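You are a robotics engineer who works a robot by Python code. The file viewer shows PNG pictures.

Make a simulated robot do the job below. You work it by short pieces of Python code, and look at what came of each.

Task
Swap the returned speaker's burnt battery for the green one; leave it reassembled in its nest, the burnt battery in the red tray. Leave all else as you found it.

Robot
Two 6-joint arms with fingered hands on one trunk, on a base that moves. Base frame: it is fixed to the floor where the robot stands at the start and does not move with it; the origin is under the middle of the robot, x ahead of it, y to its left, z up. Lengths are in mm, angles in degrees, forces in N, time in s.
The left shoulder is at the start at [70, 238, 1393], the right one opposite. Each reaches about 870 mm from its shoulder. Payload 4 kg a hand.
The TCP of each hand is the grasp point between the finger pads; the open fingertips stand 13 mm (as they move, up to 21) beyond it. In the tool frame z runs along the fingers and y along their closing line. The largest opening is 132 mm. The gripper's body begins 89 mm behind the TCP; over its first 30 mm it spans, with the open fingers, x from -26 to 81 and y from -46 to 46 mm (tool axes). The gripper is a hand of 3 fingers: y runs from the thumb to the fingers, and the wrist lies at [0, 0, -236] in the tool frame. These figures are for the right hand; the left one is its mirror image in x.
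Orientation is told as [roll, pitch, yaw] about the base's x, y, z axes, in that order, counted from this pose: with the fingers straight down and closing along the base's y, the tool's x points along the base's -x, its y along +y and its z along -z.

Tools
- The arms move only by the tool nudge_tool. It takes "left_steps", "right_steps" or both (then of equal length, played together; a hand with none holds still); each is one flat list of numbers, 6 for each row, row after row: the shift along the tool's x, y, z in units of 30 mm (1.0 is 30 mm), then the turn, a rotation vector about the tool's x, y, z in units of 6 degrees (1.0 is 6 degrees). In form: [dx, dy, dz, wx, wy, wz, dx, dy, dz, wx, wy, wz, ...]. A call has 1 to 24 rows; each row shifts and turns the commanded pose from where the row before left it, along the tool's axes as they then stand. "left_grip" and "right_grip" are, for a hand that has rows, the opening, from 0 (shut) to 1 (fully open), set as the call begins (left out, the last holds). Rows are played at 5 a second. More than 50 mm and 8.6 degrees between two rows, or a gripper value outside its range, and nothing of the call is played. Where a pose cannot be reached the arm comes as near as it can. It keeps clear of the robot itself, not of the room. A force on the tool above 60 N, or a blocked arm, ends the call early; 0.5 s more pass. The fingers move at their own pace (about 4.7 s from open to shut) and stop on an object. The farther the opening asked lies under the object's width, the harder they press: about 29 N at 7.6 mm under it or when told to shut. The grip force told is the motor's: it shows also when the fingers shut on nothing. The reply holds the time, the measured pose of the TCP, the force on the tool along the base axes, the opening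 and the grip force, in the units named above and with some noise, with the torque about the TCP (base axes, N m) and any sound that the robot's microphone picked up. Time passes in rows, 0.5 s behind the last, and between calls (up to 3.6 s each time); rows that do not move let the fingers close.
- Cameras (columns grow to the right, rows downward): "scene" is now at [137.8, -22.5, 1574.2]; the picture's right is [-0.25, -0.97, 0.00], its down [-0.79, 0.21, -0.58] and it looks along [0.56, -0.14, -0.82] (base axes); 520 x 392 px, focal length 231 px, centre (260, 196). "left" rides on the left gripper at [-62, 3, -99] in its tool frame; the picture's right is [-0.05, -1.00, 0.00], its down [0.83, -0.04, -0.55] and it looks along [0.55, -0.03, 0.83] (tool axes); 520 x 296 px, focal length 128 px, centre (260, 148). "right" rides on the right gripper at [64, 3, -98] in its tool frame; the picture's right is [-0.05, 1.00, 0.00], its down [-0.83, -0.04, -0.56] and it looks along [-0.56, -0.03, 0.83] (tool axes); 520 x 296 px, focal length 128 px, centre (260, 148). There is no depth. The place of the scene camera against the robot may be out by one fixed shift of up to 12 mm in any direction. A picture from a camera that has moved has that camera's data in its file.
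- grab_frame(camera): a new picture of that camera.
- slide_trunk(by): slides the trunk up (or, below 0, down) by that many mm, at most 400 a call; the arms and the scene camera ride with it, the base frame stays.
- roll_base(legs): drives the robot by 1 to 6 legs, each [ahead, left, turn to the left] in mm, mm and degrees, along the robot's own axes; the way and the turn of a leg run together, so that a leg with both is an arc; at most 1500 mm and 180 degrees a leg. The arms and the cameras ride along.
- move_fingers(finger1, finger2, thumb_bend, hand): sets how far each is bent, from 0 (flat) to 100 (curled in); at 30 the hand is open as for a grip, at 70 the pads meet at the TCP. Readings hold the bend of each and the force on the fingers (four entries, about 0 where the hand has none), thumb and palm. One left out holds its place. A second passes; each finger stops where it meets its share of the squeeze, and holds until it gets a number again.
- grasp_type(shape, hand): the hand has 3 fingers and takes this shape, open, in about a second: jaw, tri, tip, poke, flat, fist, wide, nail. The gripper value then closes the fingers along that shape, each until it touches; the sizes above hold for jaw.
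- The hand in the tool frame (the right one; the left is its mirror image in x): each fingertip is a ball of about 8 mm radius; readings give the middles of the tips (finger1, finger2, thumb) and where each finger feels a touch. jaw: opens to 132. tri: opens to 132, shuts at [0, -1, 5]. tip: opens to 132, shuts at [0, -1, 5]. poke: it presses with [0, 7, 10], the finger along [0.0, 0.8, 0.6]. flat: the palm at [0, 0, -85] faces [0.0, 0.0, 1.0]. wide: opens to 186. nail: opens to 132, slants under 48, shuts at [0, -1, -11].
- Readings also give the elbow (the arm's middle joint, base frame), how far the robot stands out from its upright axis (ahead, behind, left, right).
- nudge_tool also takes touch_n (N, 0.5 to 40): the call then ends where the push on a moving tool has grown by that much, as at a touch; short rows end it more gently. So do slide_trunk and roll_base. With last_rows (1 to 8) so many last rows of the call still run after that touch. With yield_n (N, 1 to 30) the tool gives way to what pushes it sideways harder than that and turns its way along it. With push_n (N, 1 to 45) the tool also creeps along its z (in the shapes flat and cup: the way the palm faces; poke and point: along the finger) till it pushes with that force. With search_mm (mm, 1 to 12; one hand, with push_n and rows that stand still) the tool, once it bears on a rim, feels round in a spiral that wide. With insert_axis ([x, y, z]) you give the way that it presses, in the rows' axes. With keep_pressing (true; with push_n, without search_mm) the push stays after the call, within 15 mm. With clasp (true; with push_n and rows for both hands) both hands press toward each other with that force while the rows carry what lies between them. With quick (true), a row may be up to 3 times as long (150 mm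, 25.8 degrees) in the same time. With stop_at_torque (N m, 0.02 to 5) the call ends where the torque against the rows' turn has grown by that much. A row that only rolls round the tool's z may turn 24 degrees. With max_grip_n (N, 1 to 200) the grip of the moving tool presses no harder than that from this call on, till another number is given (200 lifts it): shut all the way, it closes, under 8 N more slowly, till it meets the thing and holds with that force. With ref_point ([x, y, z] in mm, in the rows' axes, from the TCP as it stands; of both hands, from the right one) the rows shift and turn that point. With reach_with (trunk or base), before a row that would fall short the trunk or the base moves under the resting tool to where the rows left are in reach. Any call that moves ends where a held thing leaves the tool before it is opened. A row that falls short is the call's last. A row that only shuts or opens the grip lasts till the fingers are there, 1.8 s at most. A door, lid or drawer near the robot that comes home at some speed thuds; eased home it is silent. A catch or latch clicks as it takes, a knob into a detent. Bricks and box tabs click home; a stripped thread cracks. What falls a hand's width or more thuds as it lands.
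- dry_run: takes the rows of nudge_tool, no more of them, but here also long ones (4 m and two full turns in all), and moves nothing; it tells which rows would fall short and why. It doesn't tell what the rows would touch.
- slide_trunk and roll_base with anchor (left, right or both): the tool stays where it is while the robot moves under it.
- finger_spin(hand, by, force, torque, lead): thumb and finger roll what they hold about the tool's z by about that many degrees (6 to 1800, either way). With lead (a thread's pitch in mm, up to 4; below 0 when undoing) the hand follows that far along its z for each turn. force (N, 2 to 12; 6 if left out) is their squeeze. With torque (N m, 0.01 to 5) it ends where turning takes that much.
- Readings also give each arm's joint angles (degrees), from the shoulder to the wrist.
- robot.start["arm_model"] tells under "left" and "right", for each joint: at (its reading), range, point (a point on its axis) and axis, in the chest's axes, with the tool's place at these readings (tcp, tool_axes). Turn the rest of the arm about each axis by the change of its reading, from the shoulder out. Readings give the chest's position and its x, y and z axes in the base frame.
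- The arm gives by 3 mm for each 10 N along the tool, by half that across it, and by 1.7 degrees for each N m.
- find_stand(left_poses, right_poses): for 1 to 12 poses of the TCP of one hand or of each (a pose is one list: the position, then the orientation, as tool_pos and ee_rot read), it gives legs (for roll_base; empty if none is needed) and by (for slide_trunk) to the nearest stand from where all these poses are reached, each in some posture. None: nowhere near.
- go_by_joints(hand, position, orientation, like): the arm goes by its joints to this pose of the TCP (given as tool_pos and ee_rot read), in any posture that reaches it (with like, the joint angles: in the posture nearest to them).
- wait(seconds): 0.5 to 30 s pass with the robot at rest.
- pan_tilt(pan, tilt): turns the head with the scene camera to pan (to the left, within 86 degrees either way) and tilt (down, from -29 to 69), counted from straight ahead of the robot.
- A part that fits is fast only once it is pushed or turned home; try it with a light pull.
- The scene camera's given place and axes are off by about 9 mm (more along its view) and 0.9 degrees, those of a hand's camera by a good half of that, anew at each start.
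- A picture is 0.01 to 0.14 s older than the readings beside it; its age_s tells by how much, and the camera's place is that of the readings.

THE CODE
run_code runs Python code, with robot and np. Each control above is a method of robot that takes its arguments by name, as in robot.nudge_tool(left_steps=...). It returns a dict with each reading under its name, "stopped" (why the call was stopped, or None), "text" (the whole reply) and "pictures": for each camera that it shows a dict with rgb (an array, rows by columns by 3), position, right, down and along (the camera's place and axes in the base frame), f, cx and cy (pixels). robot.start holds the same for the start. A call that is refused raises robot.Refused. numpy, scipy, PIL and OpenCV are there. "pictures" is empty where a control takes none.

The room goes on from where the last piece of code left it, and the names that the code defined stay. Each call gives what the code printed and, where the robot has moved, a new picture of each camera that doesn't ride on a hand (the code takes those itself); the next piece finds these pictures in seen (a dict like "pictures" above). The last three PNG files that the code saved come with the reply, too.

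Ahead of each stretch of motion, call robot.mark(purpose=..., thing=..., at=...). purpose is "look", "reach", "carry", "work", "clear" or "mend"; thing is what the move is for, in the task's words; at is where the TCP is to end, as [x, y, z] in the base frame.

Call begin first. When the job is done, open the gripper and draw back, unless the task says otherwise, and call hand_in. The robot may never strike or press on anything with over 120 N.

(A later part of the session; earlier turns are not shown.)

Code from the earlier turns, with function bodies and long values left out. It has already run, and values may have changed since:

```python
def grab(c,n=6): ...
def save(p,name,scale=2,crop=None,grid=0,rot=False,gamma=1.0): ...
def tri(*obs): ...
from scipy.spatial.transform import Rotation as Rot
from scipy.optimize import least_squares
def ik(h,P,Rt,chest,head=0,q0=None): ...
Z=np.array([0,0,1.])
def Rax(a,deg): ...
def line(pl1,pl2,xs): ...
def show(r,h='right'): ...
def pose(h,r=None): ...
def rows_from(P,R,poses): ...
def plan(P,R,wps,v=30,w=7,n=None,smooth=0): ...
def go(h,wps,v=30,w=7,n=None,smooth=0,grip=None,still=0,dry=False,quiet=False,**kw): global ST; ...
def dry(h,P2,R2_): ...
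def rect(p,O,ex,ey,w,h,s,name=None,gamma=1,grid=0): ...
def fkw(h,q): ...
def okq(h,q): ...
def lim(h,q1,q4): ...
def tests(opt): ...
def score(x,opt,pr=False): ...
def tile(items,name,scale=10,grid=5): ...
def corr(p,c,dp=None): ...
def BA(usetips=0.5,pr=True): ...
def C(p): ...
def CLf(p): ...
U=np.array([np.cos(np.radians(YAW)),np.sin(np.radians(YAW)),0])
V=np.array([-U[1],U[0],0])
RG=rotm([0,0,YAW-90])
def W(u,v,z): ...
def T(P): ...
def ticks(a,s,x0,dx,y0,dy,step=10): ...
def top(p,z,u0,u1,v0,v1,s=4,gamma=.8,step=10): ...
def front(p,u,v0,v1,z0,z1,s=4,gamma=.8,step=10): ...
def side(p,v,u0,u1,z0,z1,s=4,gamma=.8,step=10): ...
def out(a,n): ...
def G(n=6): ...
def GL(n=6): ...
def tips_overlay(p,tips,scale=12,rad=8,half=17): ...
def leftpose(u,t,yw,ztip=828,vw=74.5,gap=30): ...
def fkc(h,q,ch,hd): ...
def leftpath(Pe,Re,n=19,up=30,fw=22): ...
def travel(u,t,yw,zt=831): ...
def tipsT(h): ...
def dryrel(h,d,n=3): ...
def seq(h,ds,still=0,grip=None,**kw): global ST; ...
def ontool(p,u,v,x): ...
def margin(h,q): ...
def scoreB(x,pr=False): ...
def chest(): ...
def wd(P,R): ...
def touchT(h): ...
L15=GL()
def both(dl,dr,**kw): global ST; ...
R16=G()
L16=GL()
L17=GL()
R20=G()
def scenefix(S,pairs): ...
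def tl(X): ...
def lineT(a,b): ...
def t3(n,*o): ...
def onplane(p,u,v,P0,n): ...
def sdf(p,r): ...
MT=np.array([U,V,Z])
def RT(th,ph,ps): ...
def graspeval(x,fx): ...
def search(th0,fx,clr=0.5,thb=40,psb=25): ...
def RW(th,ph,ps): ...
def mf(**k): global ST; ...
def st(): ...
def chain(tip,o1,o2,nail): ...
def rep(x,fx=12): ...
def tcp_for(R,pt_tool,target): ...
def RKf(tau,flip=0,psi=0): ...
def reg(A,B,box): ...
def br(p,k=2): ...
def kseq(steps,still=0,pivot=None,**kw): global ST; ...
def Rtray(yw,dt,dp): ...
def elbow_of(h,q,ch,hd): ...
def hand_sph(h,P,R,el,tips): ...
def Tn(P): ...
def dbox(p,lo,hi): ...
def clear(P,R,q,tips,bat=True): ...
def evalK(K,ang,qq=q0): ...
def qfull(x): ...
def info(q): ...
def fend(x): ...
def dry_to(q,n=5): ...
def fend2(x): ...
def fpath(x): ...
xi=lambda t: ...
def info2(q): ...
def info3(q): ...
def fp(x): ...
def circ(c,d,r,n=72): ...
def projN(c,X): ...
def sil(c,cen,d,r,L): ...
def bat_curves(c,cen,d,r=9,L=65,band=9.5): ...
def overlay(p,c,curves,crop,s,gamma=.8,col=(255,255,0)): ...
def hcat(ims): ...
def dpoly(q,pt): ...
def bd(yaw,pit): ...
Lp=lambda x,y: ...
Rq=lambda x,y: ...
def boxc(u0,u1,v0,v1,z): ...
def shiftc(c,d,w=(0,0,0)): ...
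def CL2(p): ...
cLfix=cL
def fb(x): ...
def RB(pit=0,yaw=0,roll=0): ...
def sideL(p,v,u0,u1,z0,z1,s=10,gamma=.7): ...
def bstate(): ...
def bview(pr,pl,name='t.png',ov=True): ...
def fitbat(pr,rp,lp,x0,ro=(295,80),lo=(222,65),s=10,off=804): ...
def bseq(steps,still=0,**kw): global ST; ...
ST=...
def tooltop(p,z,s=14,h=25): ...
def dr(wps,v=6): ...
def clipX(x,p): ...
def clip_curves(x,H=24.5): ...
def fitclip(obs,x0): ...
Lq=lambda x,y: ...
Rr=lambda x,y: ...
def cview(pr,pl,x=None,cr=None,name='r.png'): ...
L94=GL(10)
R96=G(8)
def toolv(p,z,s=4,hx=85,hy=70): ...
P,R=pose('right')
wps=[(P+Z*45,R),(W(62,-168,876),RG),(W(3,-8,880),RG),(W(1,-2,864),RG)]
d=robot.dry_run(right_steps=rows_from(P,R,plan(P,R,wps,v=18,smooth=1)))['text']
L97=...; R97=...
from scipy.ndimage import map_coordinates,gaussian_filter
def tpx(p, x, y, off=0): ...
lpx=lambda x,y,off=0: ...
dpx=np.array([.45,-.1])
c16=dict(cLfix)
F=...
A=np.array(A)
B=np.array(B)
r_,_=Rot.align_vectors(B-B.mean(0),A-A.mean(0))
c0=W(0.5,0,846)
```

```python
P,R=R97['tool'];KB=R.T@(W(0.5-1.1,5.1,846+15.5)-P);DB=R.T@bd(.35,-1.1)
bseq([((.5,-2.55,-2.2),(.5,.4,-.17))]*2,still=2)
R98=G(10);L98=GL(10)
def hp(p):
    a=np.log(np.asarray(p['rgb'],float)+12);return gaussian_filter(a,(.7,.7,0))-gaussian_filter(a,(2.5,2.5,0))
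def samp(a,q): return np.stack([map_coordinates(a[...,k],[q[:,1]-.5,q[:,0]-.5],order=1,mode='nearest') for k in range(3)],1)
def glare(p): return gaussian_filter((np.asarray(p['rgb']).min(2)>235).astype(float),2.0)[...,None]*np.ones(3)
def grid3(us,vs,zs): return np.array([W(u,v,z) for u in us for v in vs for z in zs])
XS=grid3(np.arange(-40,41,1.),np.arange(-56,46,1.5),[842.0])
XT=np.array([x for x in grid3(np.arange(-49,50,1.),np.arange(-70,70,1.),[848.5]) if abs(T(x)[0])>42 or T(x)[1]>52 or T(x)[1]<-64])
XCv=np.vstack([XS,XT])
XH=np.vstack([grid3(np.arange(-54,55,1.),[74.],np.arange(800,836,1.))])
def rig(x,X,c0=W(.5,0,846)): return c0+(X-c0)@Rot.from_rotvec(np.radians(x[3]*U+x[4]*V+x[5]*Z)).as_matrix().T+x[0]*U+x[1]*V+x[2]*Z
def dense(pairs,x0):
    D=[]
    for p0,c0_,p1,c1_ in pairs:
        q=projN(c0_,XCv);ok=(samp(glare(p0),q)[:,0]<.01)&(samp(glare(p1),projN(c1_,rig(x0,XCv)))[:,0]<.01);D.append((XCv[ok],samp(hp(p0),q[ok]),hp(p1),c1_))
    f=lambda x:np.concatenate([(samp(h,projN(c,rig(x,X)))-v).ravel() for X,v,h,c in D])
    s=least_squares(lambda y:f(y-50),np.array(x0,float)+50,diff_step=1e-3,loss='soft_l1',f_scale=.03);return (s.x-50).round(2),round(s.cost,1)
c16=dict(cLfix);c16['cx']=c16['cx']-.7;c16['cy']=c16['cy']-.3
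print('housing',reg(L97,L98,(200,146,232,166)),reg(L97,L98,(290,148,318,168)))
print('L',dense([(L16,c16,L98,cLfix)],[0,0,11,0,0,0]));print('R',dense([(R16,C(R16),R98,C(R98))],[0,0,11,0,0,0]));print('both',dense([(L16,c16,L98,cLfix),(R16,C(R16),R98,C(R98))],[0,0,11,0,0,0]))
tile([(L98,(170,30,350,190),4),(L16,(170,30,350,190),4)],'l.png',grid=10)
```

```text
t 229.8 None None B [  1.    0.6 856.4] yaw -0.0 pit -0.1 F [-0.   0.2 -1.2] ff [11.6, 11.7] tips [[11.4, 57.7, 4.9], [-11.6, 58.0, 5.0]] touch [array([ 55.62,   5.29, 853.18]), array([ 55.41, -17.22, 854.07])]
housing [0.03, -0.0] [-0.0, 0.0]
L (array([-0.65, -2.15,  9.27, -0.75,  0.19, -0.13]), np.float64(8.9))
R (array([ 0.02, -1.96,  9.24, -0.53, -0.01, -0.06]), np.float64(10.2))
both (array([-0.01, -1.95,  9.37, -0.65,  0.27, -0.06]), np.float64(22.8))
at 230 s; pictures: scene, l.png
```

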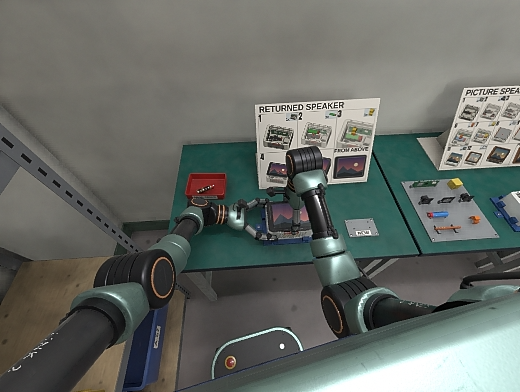

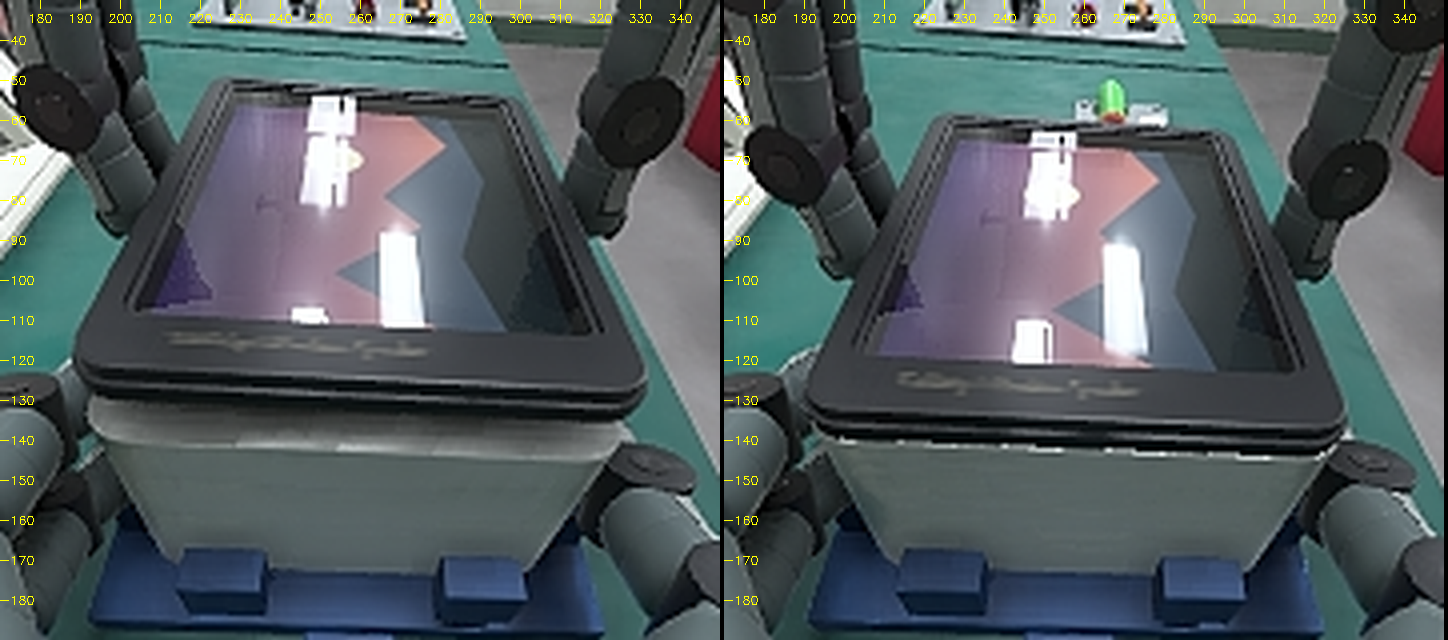

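```python
print('97 L',dense([(L16,c16,L97,cLfix)],[-1,4,15,-1,-1,0]),'R',dense([(R16,C(R16),R97,C(R97))],[-1,4,15,-1,-1,0]))
print('L15',dense([(L16,c16,L15,c16)],[0,0,0,0,0,0]),reg(L16,L15,(200,146,232,166)),reg(L16,L15,(290,148,318,168)))
print('L17',dense([(L16,c16,L17,c16)],[0,0,0,0,0,0]),reg(L16,L17,(200,146,232,166)),reg(L16,L17,(290,148,318,168)))
for n in ('R3','R4','R14'): 
    try: print(n,dense([(R16,C(R16),globals()[n],C(globals()[n]))],[0,0,0,0,0,0]))
    except Exception as e: print(n,e)
print('in hand 97->98',reg(R97,R98,(225,85,265,115)),reg(R97,R98,(228,130,258,175)))
tile([(L15,(180,115,230,160),7),(L16,(180,115,230,160),7),(L94,(180,115,230,160),7),(L98,(180,115,230,160),7)],'l.png',grid=10)
tile([(L15,(285,115,335,160),7),(L16,(285,115,335,160),7),(L94,(285,115,335,160),7),(L98,(285,115,335,160),7)],'r.png',grid=10)
```

```text
97 L (array([-2.11,  3.54, 14.45, -1.  , -0.49,  0.35]), np.float64(10.5)) R (array([-0.37,  4.63, 13.46, -0.52, -0.4 ,  0.46]), np.float64(9.2))
L15 (array([ 0.38, -0.28, -0.13, -0.08, -0.06, -0.16]), np.float64(6.1)) [-0.14, 0.15] [-0.64, -0.18]
L17 (array([-0.86,  0.14,  0.23,  0.12,  0.  ,  0.08]), np.float64(7.0)) [0.84, 0.5] [0.95, 0.44]
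R3 (array([ 0.38,  1.33,  1.96, -0.33,  0.96,  0.13]), np.float64(14.2))
R4 (array([0.09, 0.25, 0.42, 0.02, 0.75, 0.09]), np.float64(8.7))
R14 (array([ 0.24, -0.14,  0.31, -0.23,  0.17,  0.17]), np.float64(9.9))
in hand 97->98 [-0.46, 0.81] [-0.07, 0.29]
at 230 s; pictures: l.png, r.png
```

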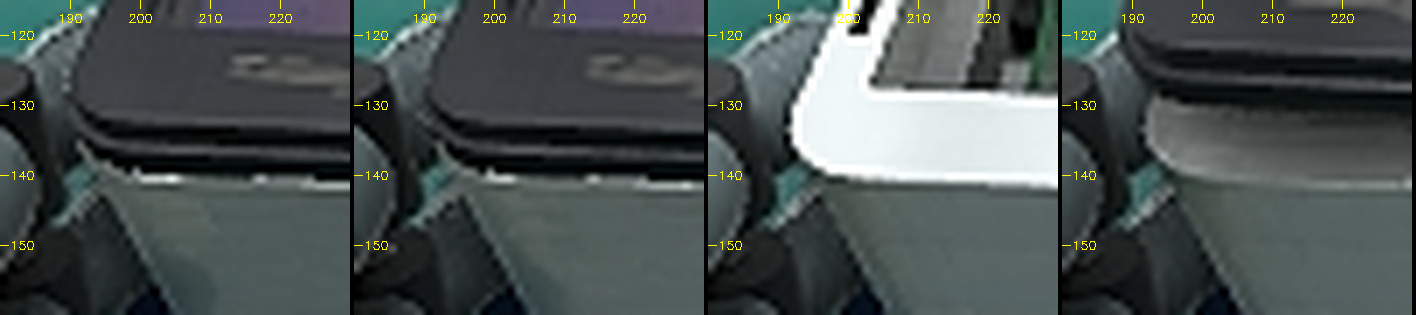

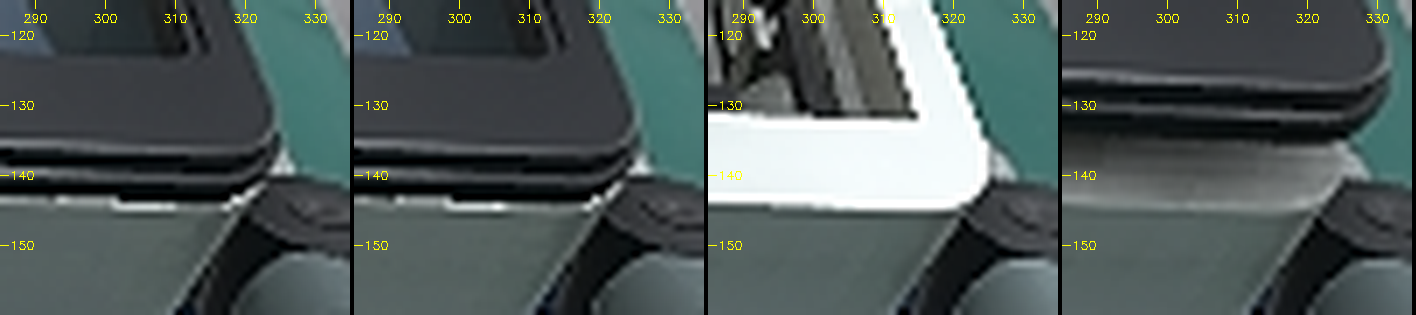

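```python
bseq([((.5,1.8,.3),(.65,-.15,.1)),((0,0,0),(0,0,0))]+[((0,0,-1.5),(0,0,0))]*8,still=2,touch_n=3)
R99=G(8);L99=GL(8)
print('housing',reg(L97,L99,(200,146,232,166)),reg(L97,L99,(290,148,318,168)))
z0=T(pose('right')[0])[2]-T(R98['tool'][0])[2]+9.3
print('L',dense([(L16,c16,L99,cLfix)],[0,0,z0,0,0,0]));print('R',dense([(R16,C(R16),R99,C(R99))],[0,0,z0,0,0,0]),ST['right_torque'])
tile([(L99,(170,30,350,190),4),(L16,(170,30,350,190),4)],'l.png',grid=10)
```

```text
t 232.3 stopped in row 10 (right hand): the force on the tool changed by as much as was asked; the commanded pose now lies on the row's line, as far along as the tool got None B [  0.9   1.7 848.4] yaw -0.1 pit 0.4 F [ 0.2 -0.3  1.2] ff [11.6, 11.7] tips [[11.4, 57.7, 4.9], [-11.6, 58.0, 5.0]] touch [array([ 56.04,   7.11, 846.69]), array([ 55.57, -16.17, 845.66])]
housing [0.03, -0.02] [0.0, 0.01]
L (array([-0.32,  0.19,  2.27, -0.47,  0.  ,  0.01]), np.float64(6.5))
R (array([ 1.7 , -0.52,  1.81, -0.18,  0.31,  0.05]), np.float64(8.6)) [-0.05, 0.02, 0.02]
at 232 s; pictures: scene, l.png
```

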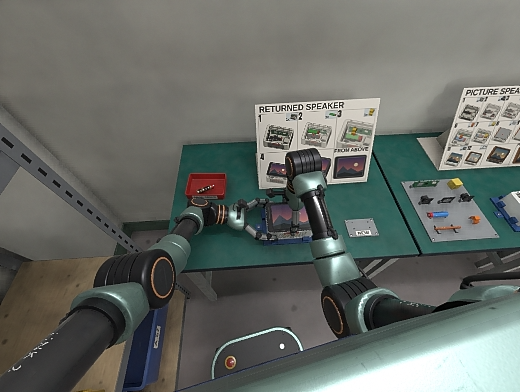

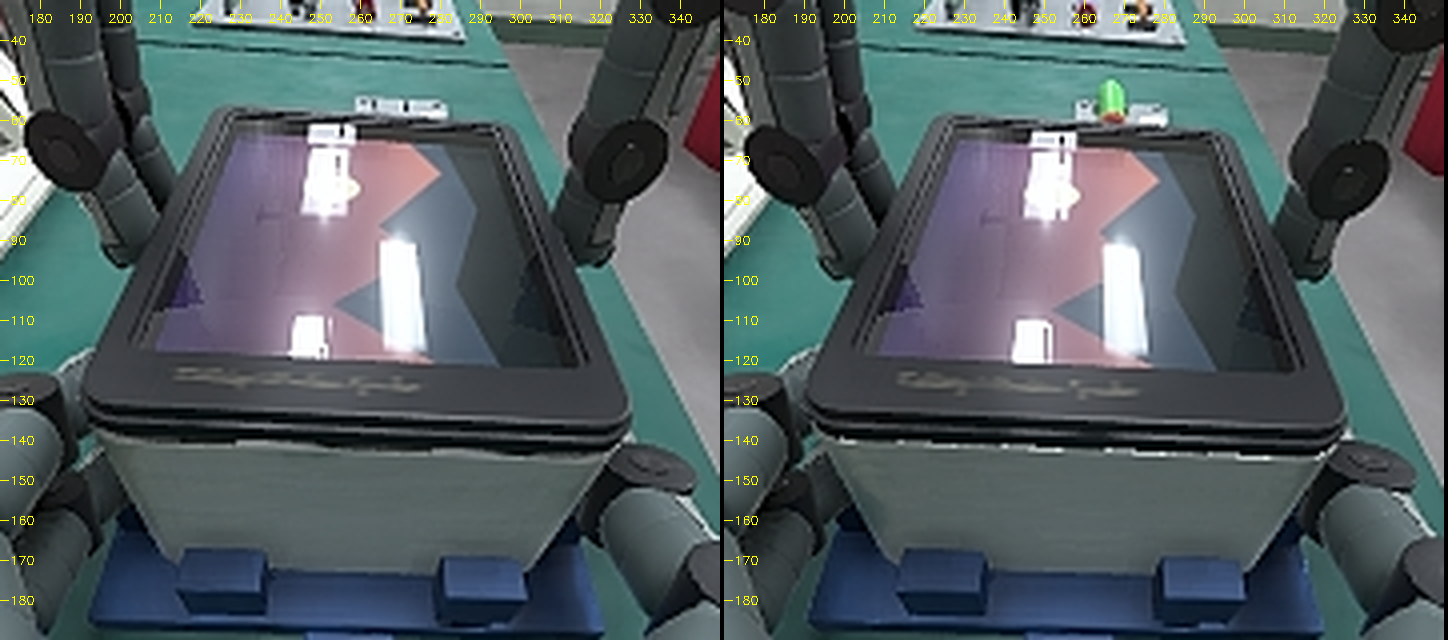

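```python
robot.mark(purpose='work',thing='speaker cover',at=[float(x) for x in pose('right')[0]-Z*2.5])
bseq([((0,0,-1),(.08,0,0))]*5,still=3)
R100=G(8);L100=GL(8)
def covchk(pr,pl,z0=0):
    print('housing',reg(L97,pl,(200,146,232,166)),reg(L97,pl,(290,148,318,168)))
    print('L',dense([(L16,c16,pl,cLfix)],[0,0,z0,0,0,0]),'R',dense([(R16,C(R16),pr,C(pr))],[0,0,z0,0,0,0]),ST['right_torque'],ST['right_finger forces'],ST.get('left_mean force'))
covchk(R100,L100,.5);tile([(L100,(170,30,350,190),4),(L16,(170,30,350,190),4)],'l.png',grid=10)
```

```text
t 233.9 None None B [  1.4   2.9 848.3] yaw -0.1 pit 0.8 F [-0.2 -0.5  5.6] ff [11.3, 11.1] tips [[11.4, 57.7, 4.9], [-11.6, 58.0, 5.0]] touch [array([ 54.8 ,   7.72, 846.75]), array([ 55.95, -14.49, 846.39])]
housing [-0.03, 0.11] [-0.13, 0.01]
L (array([ 0.13,  0.75,  1.95, -0.38, -0.25,  0.01]), np.float64(8.6)) R (array([ 0.62,  0.77,  1.78,  0.15, -0.45, -0.09]), np.float64(11.0)) [-0.01, 0.02, 0.04] [11.3, 11.1, 0.0, 0.0, 22.8, 0.0] [-0.54, 0.38, 2.02]
at 234 s; pictures: scene, l.png
```

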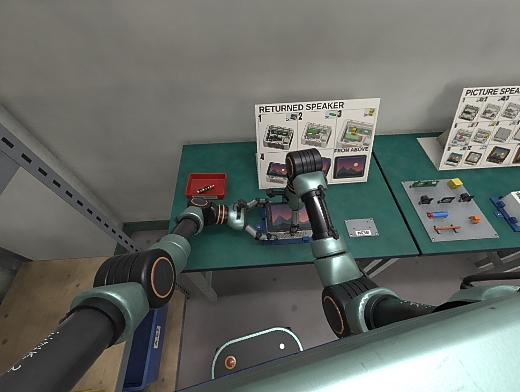

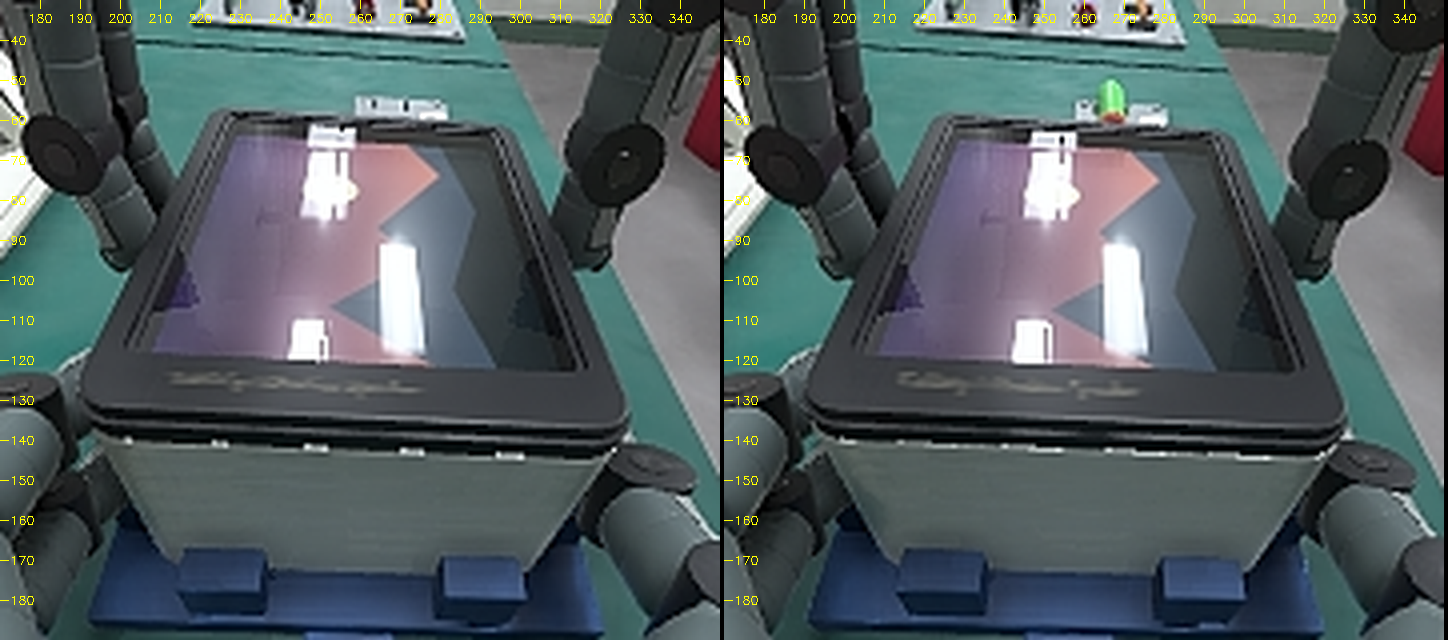

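```python
bseq([],still=7,push_n=15)
R101=G(8);L101=GL(8);covchk(R101,L101,1);tile([(L101,(170,30,350,190),4),(L16,(170,30,350,190),4)],'l.png',grid=10)
```

```text
t 235.5 None snap B [  1.8   3.7 847.4] yaw -0.0 pit 0.9 F [-1.9 -1.6 11.7] ff [10.7, 10.6] tips [[11.8, 56.8, 4.9], [-11.3, 57.3, 5.1]] touch [array([ 54.9 ,   9.02, 844.28]), array([ 55.08, -14.69, 844.23])]
housing [-0.87, -0.76] [-0.22, -0.32]
L (array([ 0.29,  0.42,  1.12, -0.52,  0.04, -0.01]), np.float64(4.7)) R (array([ 1.58, -0.33,  0.57,  0.09,  0.02,  0.09]), np.float64(9.4)) [-0.02, 0.0, 0.07] [10.7, 10.6, 0.1, 0.0, 22.8, 0.1] [1.17, 0.49, 0.41]
at 236 s; pictures: scene, l.png
```

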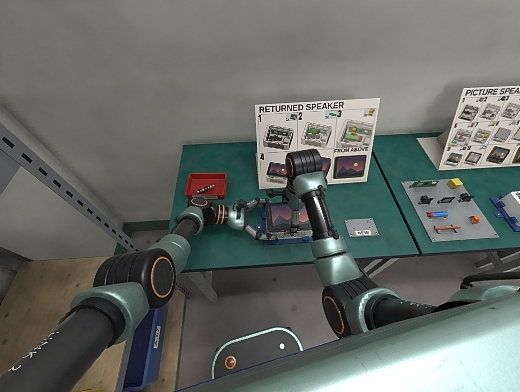

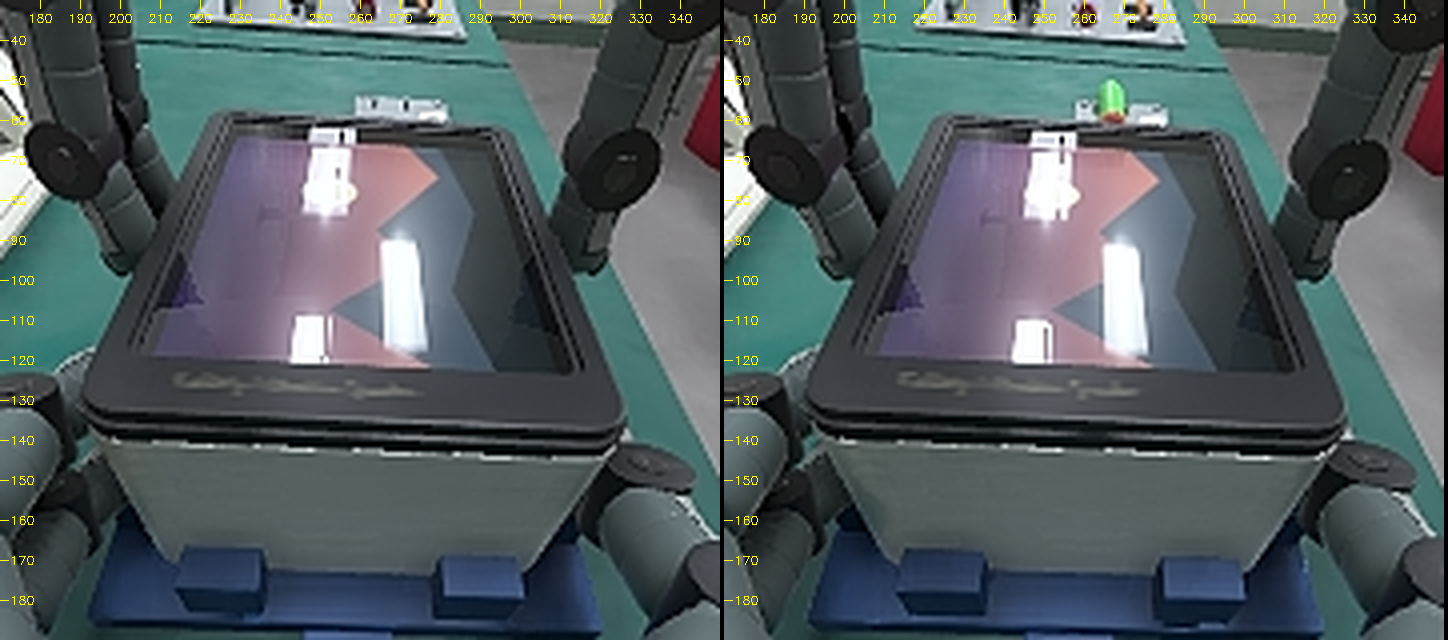

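```python
XBG=np.vstack([grid3(np.arange(-56,57,1.),[74.],np.arange(800,837,1.)),grid3(np.arange(-65,66,1.),np.arange(76,112,1.),[790.]),
  np.array([W(158+.577*(z-780),v,z) for v in np.arange(-300,85,4.) for z in np.arange(780,900,3.)]),grid3(np.arange(-100,150,5.),np.arange(-700,-400,8.),[783.])])
def camreg(p0,c0_,p1):
    q=projN(c0_,XBG);ok=(q[:,0]>3)&(q[:,1]>3)&~((q[:,0]>150)&(q[:,0]<216)&(q[:,1]<105))&~((q[:,0]>120)&(q[:,0]<196)&(q[:,1]>115))&(q[:,0]<322)
    X=XBG[ok];v=samp(hp(p0),q[ok]);h=hp(p1)
    f=lambda y:(samp(h,projN(shiftc(c0_,y[:3]-50,y[3:]-50),X))-v).ravel()
    s=least_squares(f,np.zeros(6)+50,diff_step=1e-3,loss='soft_l1',f_scale=.03);print('cam',(s.x-50).round(2));return shiftc(c0_,s.x[:3]-50,s.x[3:]-50)
for n in ('L15','L17','L100','L101'):
    p=globals()[n];print(n,dense([(L16,c16,p,camreg(L16,c16,p))],[0,0,.5,0,0,0]))
S101=grab('scene',10);save(S101,'s.png',14,crop=(256,195,322,248),gamma=.8)
```

```text
cam [-0.32  0.18  0.52  0.1   0.06 -0.01]
L15 (array([-0.03,  0.03,  0.15,  0.02,  0.  , -0.17]), np.float64(6.1))
cam [ 1.04  0.04  1.19 -0.18 -0.03 -0.01]
L17 (array([ 0.19, -0.04,  1.84, -0.06, -0.03,  0.06]), np.float64(6.9))
cam [ 0.49 -0.76  0.57  0.47 -0.08  0.18]
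L100 (array([ 0.43,  0.77,  1.27,  0.16, -0.2 , -0.01]), np.float64(8.7))
cam [ 0.23 -0.43  0.55  0.48 -0.08  0.24]
L101 (array([0.46, 0.79, 0.39, 0.03, 0.06, 0.05]), np.float64(4.7))
at 236 s; pictures: s.png
```

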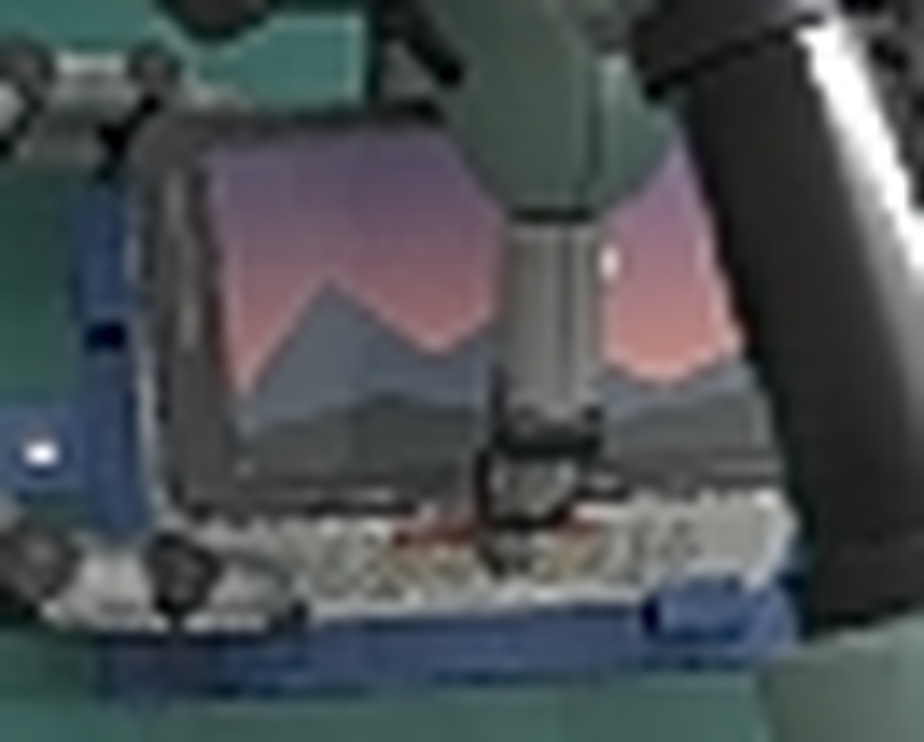

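```python
bseq([((-.1,-.15,1),(-.05,0,0))]*6,still=3)
F=ST['right_mean force'][2]
if F>-3.5 and ST.get('heard') is None:
    dz=min(3,(F+4.5)/2.5);bseq([((0,0,dz/3),(0,0,0))]*3,still=3)
R102=G(8);L102=GL(8);covchk(R102,L102,1);tile([(L102,(170,30,350,190),4),(L101,(170,30,350,190),4)],'l.png',grid=10)
```

```text
t 237.4 None None B [  1.4   2.2 846.6] yaw -0.3 pit 0.9 F [2.7 0.7 1.7] ff [12.3, 12.1] tips [[11.8, 58.5, 5.6], [-12.2, 57.9, 4.2]] touch [array([ 55.3 ,   6.39, 843.25]), array([ 56.18, -15.52, 842.96])]
t 238.7 None None B [  1.4   2.2 847. ] yaw -0.2 pit 0.8 F [ 2.1 -0.5 -2.8] ff [12.0, 11.8] tips [[11.8, 58.5, 5.6], [-12.2, 57.9, 4.2]] touch [array([ 56.79,   7.24, 844.15]), array([ 56.09, -15.85, 843.67])]
housing [-0.05, 0.23] [-0.1, 0.08]
L (array([ 0.02,  0.29,  1.16, -0.47,  0.07, -0.04]), np.float64(5.7)) R (array([ 0.88,  0.77,  0.35,  0.08,  0.16, -0.2 ]), np.float64(9.5)) [-0.01, -0.03, -0.04] [12.0, 11.8, 0.0, 0.0, 21.7, 0.0] [-3.26, 1.95, 3.91]
at 239 s; pictures: scene, l.png
```

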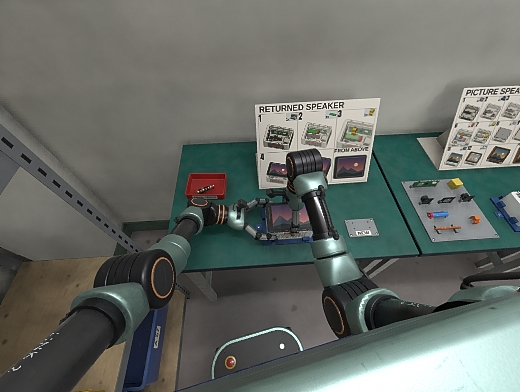

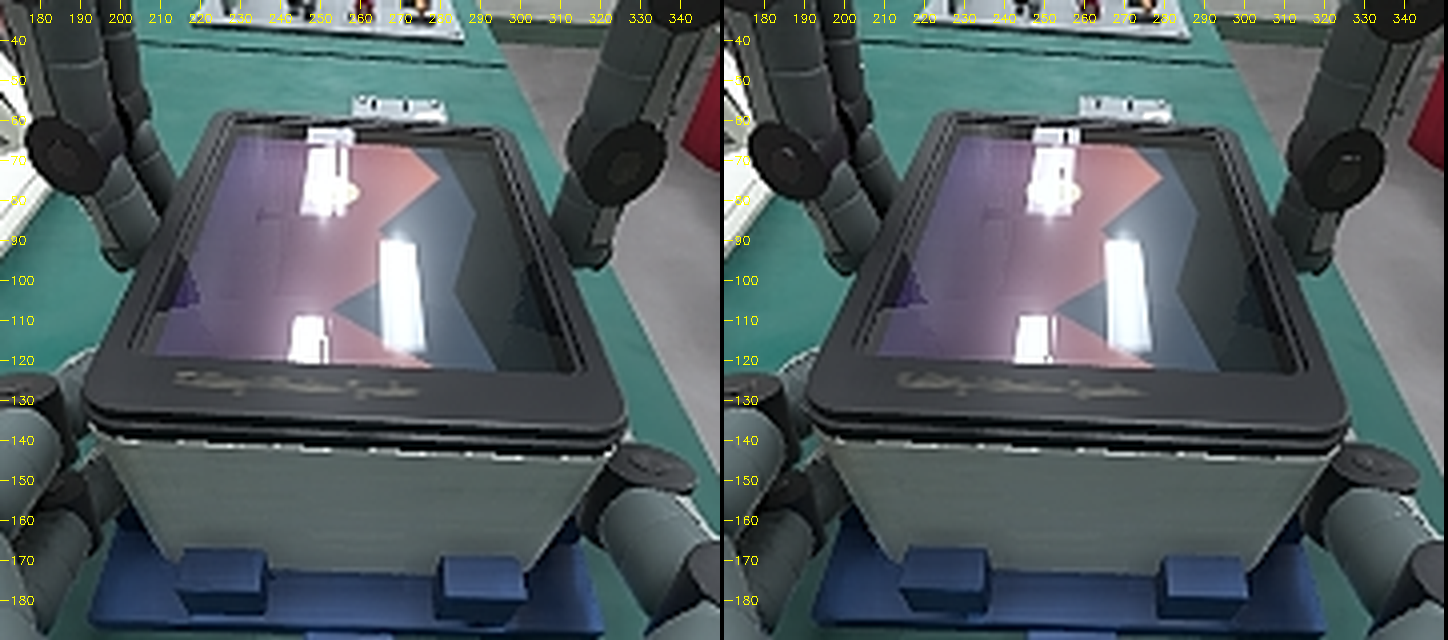

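```python
bseq([((.3,0,.5),(0,0,0))]*2,still=3)
R103=G(8);L103=GL(8);covchk(R103,L103,1)
# plan the withdrawal of both hands
ch,hd=chest();PL_,RL_=pose('left');ql=np.array(ST['left_joint angles']);print(T(PL_),ql,tipsT('left'))
for d_ in [(0,10,5),(0,25,12),(0,40,22),(-10,60,45),(-40,75,80),(-80,85,110)]:
    p=PL_+d_[0]*U+d_[1]*V+d_[2]*Z;ql,e=ik('left',p,RL_,ch,hd,ql);print(d_,ql.round(0),e,round(margin('left',ql),1),'wrist',(p-236*RL_[:,2]).round(0),'elbow',elbow_of('left',ql,ch,hd).round(0))
```

```text
t 239.8 None None B [  1.1   3.2 847.7] yaw -0.2 pit 0.8 F [ 2.  -0.3 -5.5] ff [11.8, 11.7] tips [[11.8, 58.5, 5.6], [-12.2, 57.9, 4.2]] touch [array([ 55.77,   7.6 , 845.24]), array([ 55.46, -15.56, 843.66])]
housing [-0.03, 0.22] [-0.07, 0.08]
L (array([-0.  ,  0.31,  1.18, -0.45,  0.08, -0.  ]), np.float64(5.6)) R (array([ 0.97,  0.76,  0.45, -0.02,  0.25, -0.2 ]), np.float64(8.4)) [-0.06, -0.06, -0.05] [11.8, 11.7, 0.1, 0.0, 21.7, 0.0] [-4.13, 2.46, 4.67]
[  3.1   55.83 823.6 ] [ 38.9 -14.9   0.   16.7  63.1 -74.6 -30. ] [[ 59.91  47.21 833.45]
 [ 60.22  55.05 810.66]
 [-57.99  51.55 821.54]]
(0, 10, 5) [ 37. -14.   0.  21.  62. -76. -28.] 0.0 0.5 wrist [696. 112. 906.] elbow [ 444.  170. 1091.]
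(0, 25, 12) [ 34. -13.   0.  29.  61. -80. -24.] 0.0 1.0 wrist [697. 127. 913.] elbow [ 430.  174. 1077.]
(0, 40, 22) [ 31. -12.   0.  36.  61. -83. -21.] 0.0 1.5 wrist [699. 142. 923.] elbow [ 419.  179. 1067.]
(-10, 60, 45) [ 25. -11.   0.  51.  60. -89. -14.] 0.0 0.8 wrist [691. 163. 946.] elbow [ 392.  184. 1048.]
(-40, 75, 80) [ 17. -10.   0.  70.  60. -96.  -5.] 0.0 -1.5 wrist [663. 182. 981.] elbow [ 350.  183. 1026.]
(-80, 85, 110) [   9.  -10.    0.   86.   61. -101.    2.] 0.0 -1.5 wrist [ 625.  196. 1011.] elbow [ 308.  182. 1012.]
at 240 s; pictures: scene
```

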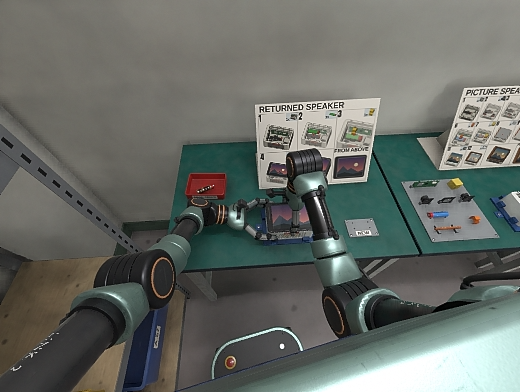

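```python
PRend=W(-5,-200,905);RRend=Rax(V,-14)@RG
robot.mark(purpose='clear',thing='speaker',at=[float(x) for x in PRend])
both([-1*U+.6*Z,-.8*U+.6*Z,0*Z,0*Z,1.5*Z,1.5*Z,0*Z],[-1.7*Z+.4*U,-1.3*Z+.4*U],left_grip=124/132,right_grip=124/132)
print(ST.get('heard'),tipsT('left'),tipsT('right'))
PL_,RL_=pose('left');P,R=pose('right')
pl=plan(PL_,RL_,[(PL_+V*45+Z*22,RL_),(PL_+V*125-U*20+Z*75,Rax(U,6)@RL_)],n=14,smooth=.5)
pr=plan(P,R,[(P+Z*30,R),(PRend,RRend)],n=14,smooth=.4)
rl,rr=rows_from(PL_,RL_,pl),rows_from(P,R,pr);print(robot.dry_run(left_steps=rl,right_steps=rr)['text']);print('left wrist',pl[-1][0]-236*pl[-1][1][:,2],[T(p).round(0).tolist() for p,_ in pr[:4]])
```

```text
t 241.5 stop None | pos [667.9, -117.8, 824.4] rot [-0.4, -70.7, -96.0] F [-0.2, 0.1, 0.1] T [-0.01, 0.04, 0.01] gap 122.2 gf 0.1 ff [0.1, 0.0, 0.0, 0.1, 0.1, 0.0]
     left joints allow a turn about the tool's z of : [0.0, -200.0]
     right joints allow a turn about the tool's z of : [160.0, -180.0]
t 241.5 stop None | pos [664.6, -178.1, 850.4] rot [-0.4, 1.8, -97.0] F [0.5, -0.6, 0.5] T [0.0, 0.01, 0.03] gap 124.1 gf 0.1 ff [0.1, 0.0, 0.1, 0.0, 0.0, 0.1]
     left joints allow a turn about the tool's z of : [0.0, -200.0]
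     right joints allow a turn about the tool's z of : [160.0, -180.0]
None [[ 71.33  47.56 834.03]
 [ 71.45  56.69 811.27]
 [-70.11  52.93 823.18]] [[ 75.76   8.   843.78]
 [ 75.6  -16.   843.52]
 [-65.8   -2.5  846.51]]
left hand would fall short: row 1, 2, 3, 4, 5, 6, 7, 8, 9, 10, 11, 12, 13, 14 (row 1: the arm would meet the robot's body; short by 11.0 mm and 0.0 degrees; another posture of the arm reaches the last pose; with reach_with the robot looks for a place from which the rows are in reach)
left fingertips at the last pose, as now bent (base frame): [[729.0, -9.0, 911.0], [731.0, 2.0, 889.0], [589.0, 13.0, 900.0]]
right fingertips at the last pose, as now bent (base frame): [[701.0, -368.0, 917.0], [699.0, -392.0, 917.0], [564.0, -365.0, 884.0]]
left wrist [ 686.24  220.7  1000.25] [[5.0, -3.0, 867.0], [5.0, -8.0, 879.0], [4.0, -22.0, 883.0], [3.0, -38.0, 885.0]]
at 241 s; pictures: scene
```

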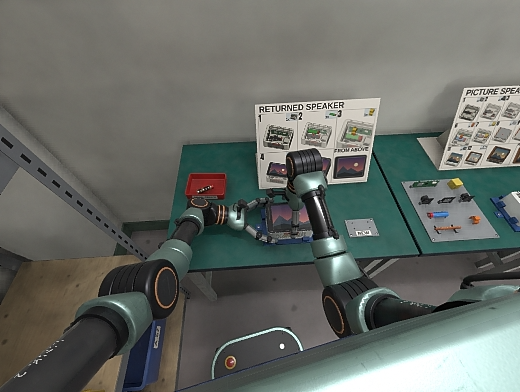

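```python
ch,hd=chest();ql=np.array(ST['left_joint angles']);print(ql)
for nm,w in [('flat',[(PL_+V*50,RL_),(PL_+V*135-U*10+Z*60,RL_)]),('fwd',[(PL_+V*50+U*3+Z*6,Rax(U,-2)@RL_),(PL_+V*135-U*10+Z*60,RL_)]),('sl',[(PL_+V*50+Z*10,RL_),(PL_+V*135-U*10+Z*60,RL_)])]:
    pl=plan(PL_,RL_,w,n=14,smooth=.5);q=ql;o=[]
    for p,r in pl[:3]+pl[-1:]:
        q,e=ik('left',p,r,ch,hd,q);o.append((q[[0,1,3]].round(1).tolist(),e,round(margin('left',q),1)))
    print(nm,o);print('  ',robot.dry_run(left_steps=rows_from(PL_,RL_,pl))['text'].split('\n')[0][:200])
```

```text
[ 35.5 -15.1   0.   23.5  61.3 -76.2 -26.7]
flat [([37.5, -13.9, 19.7], 0.0, np.float64(0.3)), ([36.6, -13.0, 21.7], 0.0, np.float64(0.7)), ([36.1, -12.0, 23.1], 0.0, np.float64(1.0)), ([25.3, -3.0, 55.2], 0.0, np.float64(7.4))]
   every row is in reach
fwd [([38.5, -13.8, 17.8], 0.0, np.float64(-0.0)), ([38.3, -12.8, 18.6], 0.0, np.float64(0.1)), ([38.4, -11.8, 18.7], 0.0, np.float64(0.1)), ([25.3, -3.0, 55.2], 0.0, np.float64(7.4))]
   every row is in reach
sl [([36.3, -14.0, 22.3], 0.0, np.float64(0.9)), ([34.8, -13.2, 25.9], 0.0, np.float64(1.6)), ([33.7, -12.3, 28.6], 0.0, np.float64(2.1)), ([25.3, -3.0, 55.2], 0.0, np.float64(7.4))]
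   every row is in reach
at 241 s; pictures: scene
```

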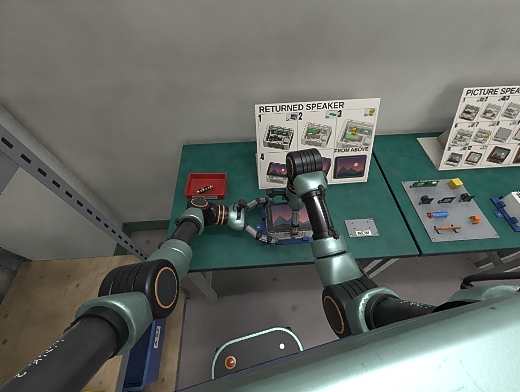

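```python
pl=plan(PL_,RL_,[(PL_+V*50+Z*10,RL_),(PL_+V*122-U*15+Z*70,RL_)],n=12,smooth=.5)
pr=plan(P,R,[(P+Z*30,R),(PRend,RRend)],n=12,smooth=.4)
rl,rr=rows_from(PL_,RL_,pl),rows_from(P,R,pr);d=robot.dry_run(left_steps=rl,right_steps=rr)['text'];print(d)
if 'every row' in d:
    ST=robot.nudge_tool(left_steps=rl,right_steps=rr);show(ST,'left');show(ST,'right');print(ST.get('heard'))
S104=grab('scene',10);L104=GL(8);R104=G(8)
save(S104,'s.png',4,crop=(170,90,520,280));save(L104,'l.png',4,crop=(130,20,400,220));save(R104,'r.png',2.2)
```

```text
every row is in reach
left fingertips at the last pose, as now bent (base frame): [[734.0, -11.0, 906.0], [735.0, -3.0, 884.0], [593.0, 10.0, 895.0]]
right fingertips at the last pose, as now bent (base frame): [[702.0, -368.0, 917.0], [699.0, -392.0, 917.0], [564.0, -365.0, 884.0]]
t 244.9 stop None | pos [664.8, 4.6, 896.3] rot [0.0, -70.8, -96.3] F [0.4, 0.2, 0.1] T [0.02, 0.0, 0.02] gap 122.2 gf 0.0 ff [0.0, 0.0, 0.0, 0.1, 0.0, 0.1]
     left joints allow a turn about the tool's z of : [160.0, -180.0]
     right joints allow a turn about the tool's z of : [140.0, -200.0]
t 244.9 stop None | pos [632.7, -373.2, 905.4] rot [13.9, 0.0, -96.3] F [-0.3, -0.4, -0.1] T [-0.04, 0.01, 0.02] gap 124.1 gf 0.1 ff [0.0, 0.0, 0.0, 0.0, 0.0, 0.0]
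     left joints allow a turn about the tool's z of : [160.0, -180.0]
     right joints allow a turn about the tool's z of : [140.0, -200.0]
None
at 245 s; pictures: scene, s.png, l.png, r.png
```

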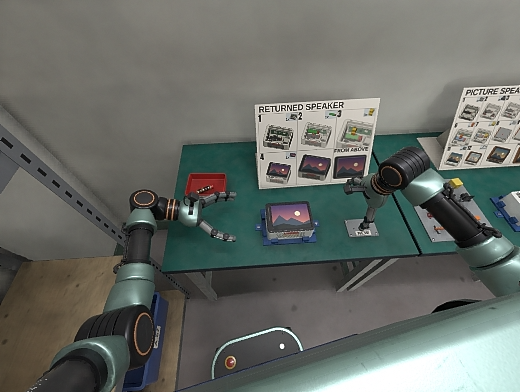

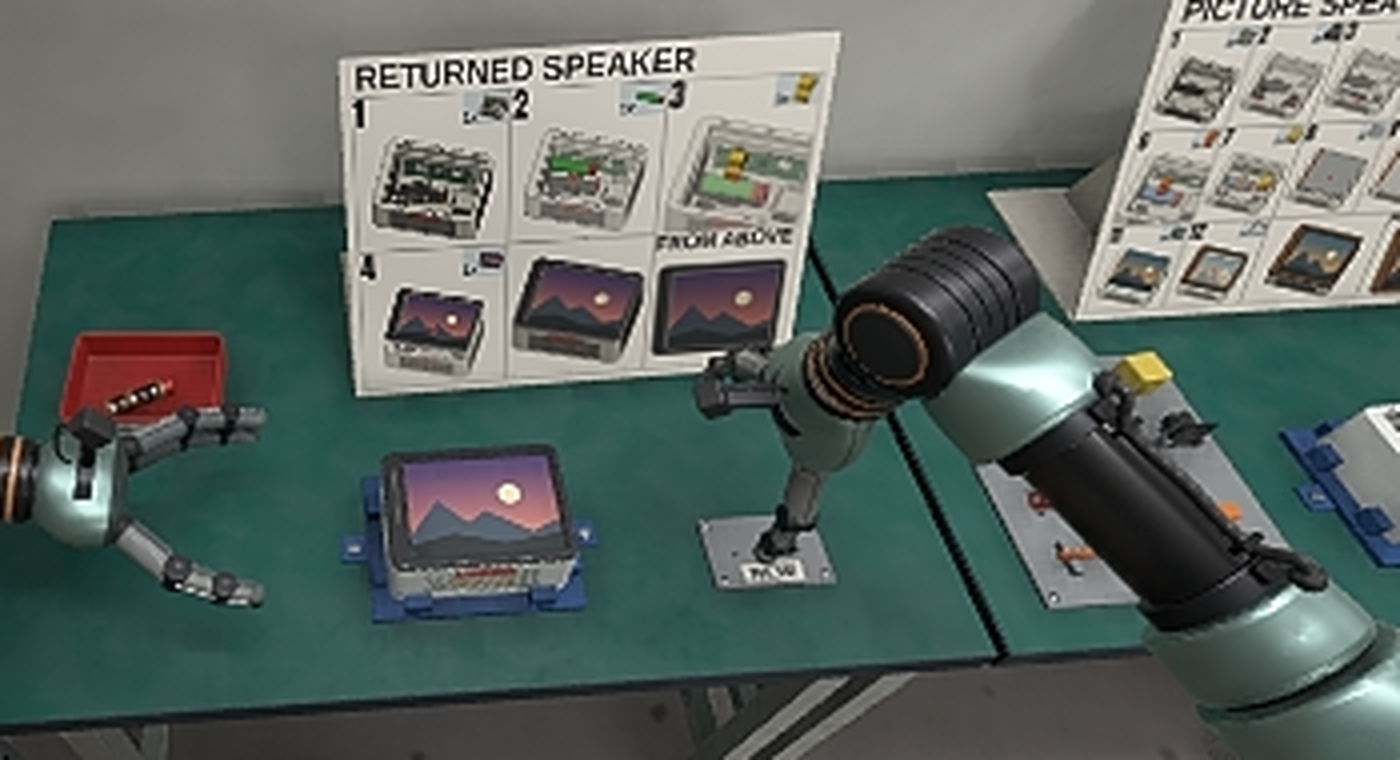

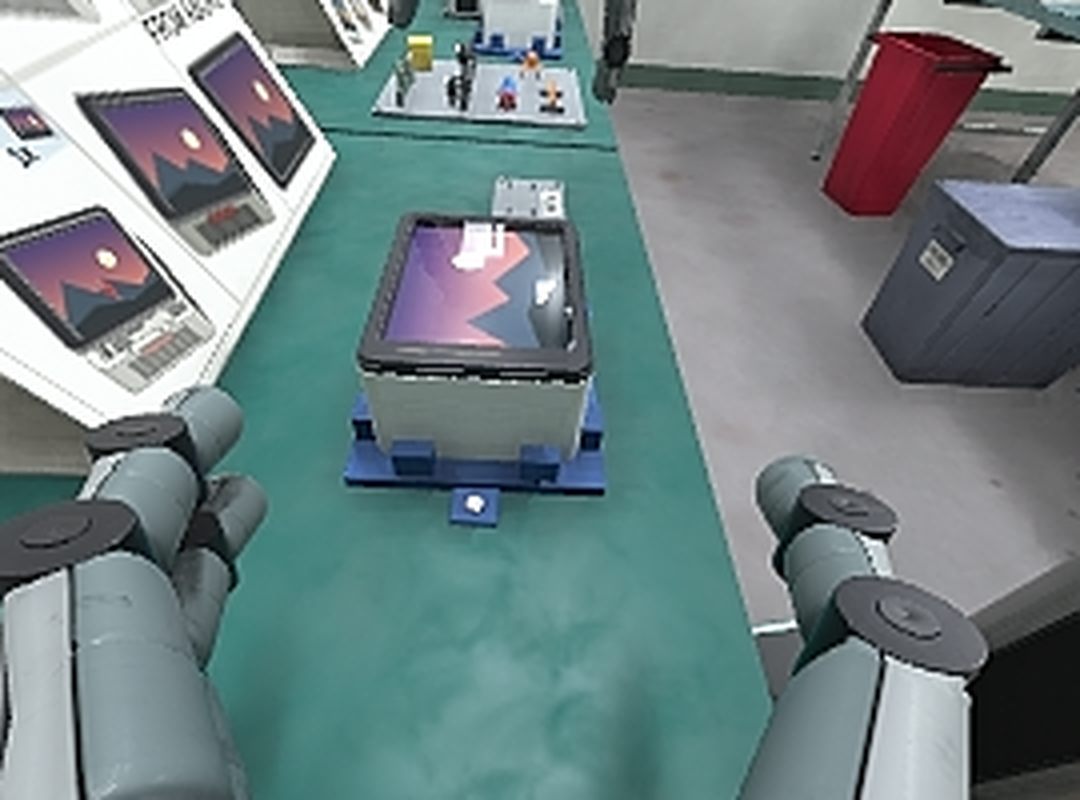

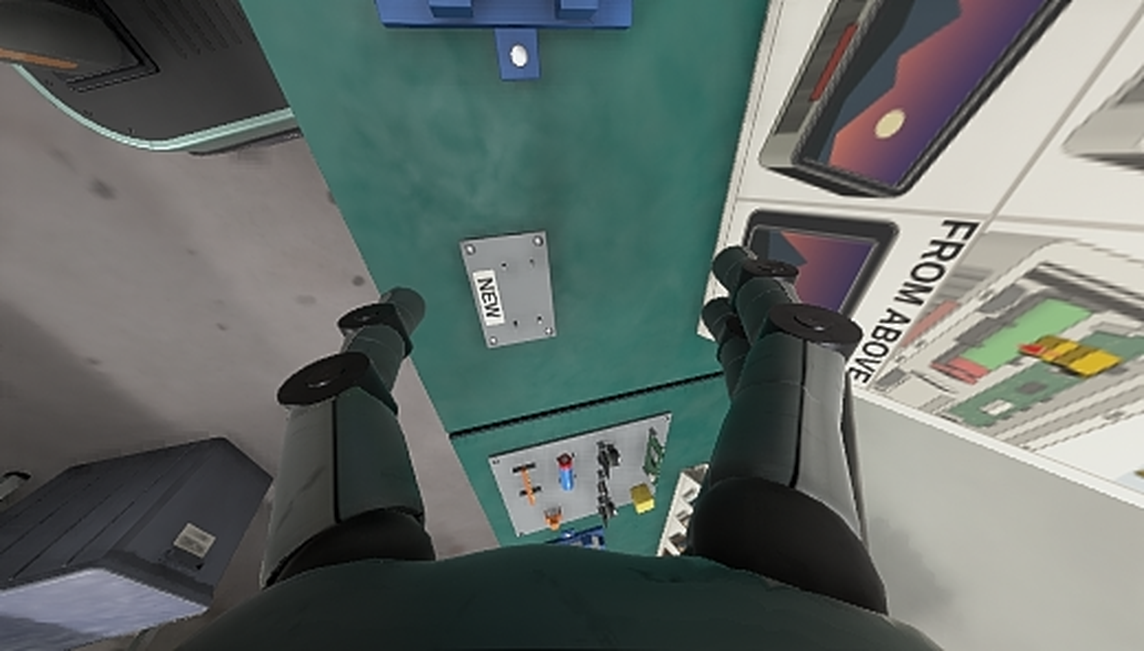

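Request:
hand_in()

```text
Handed in.
```

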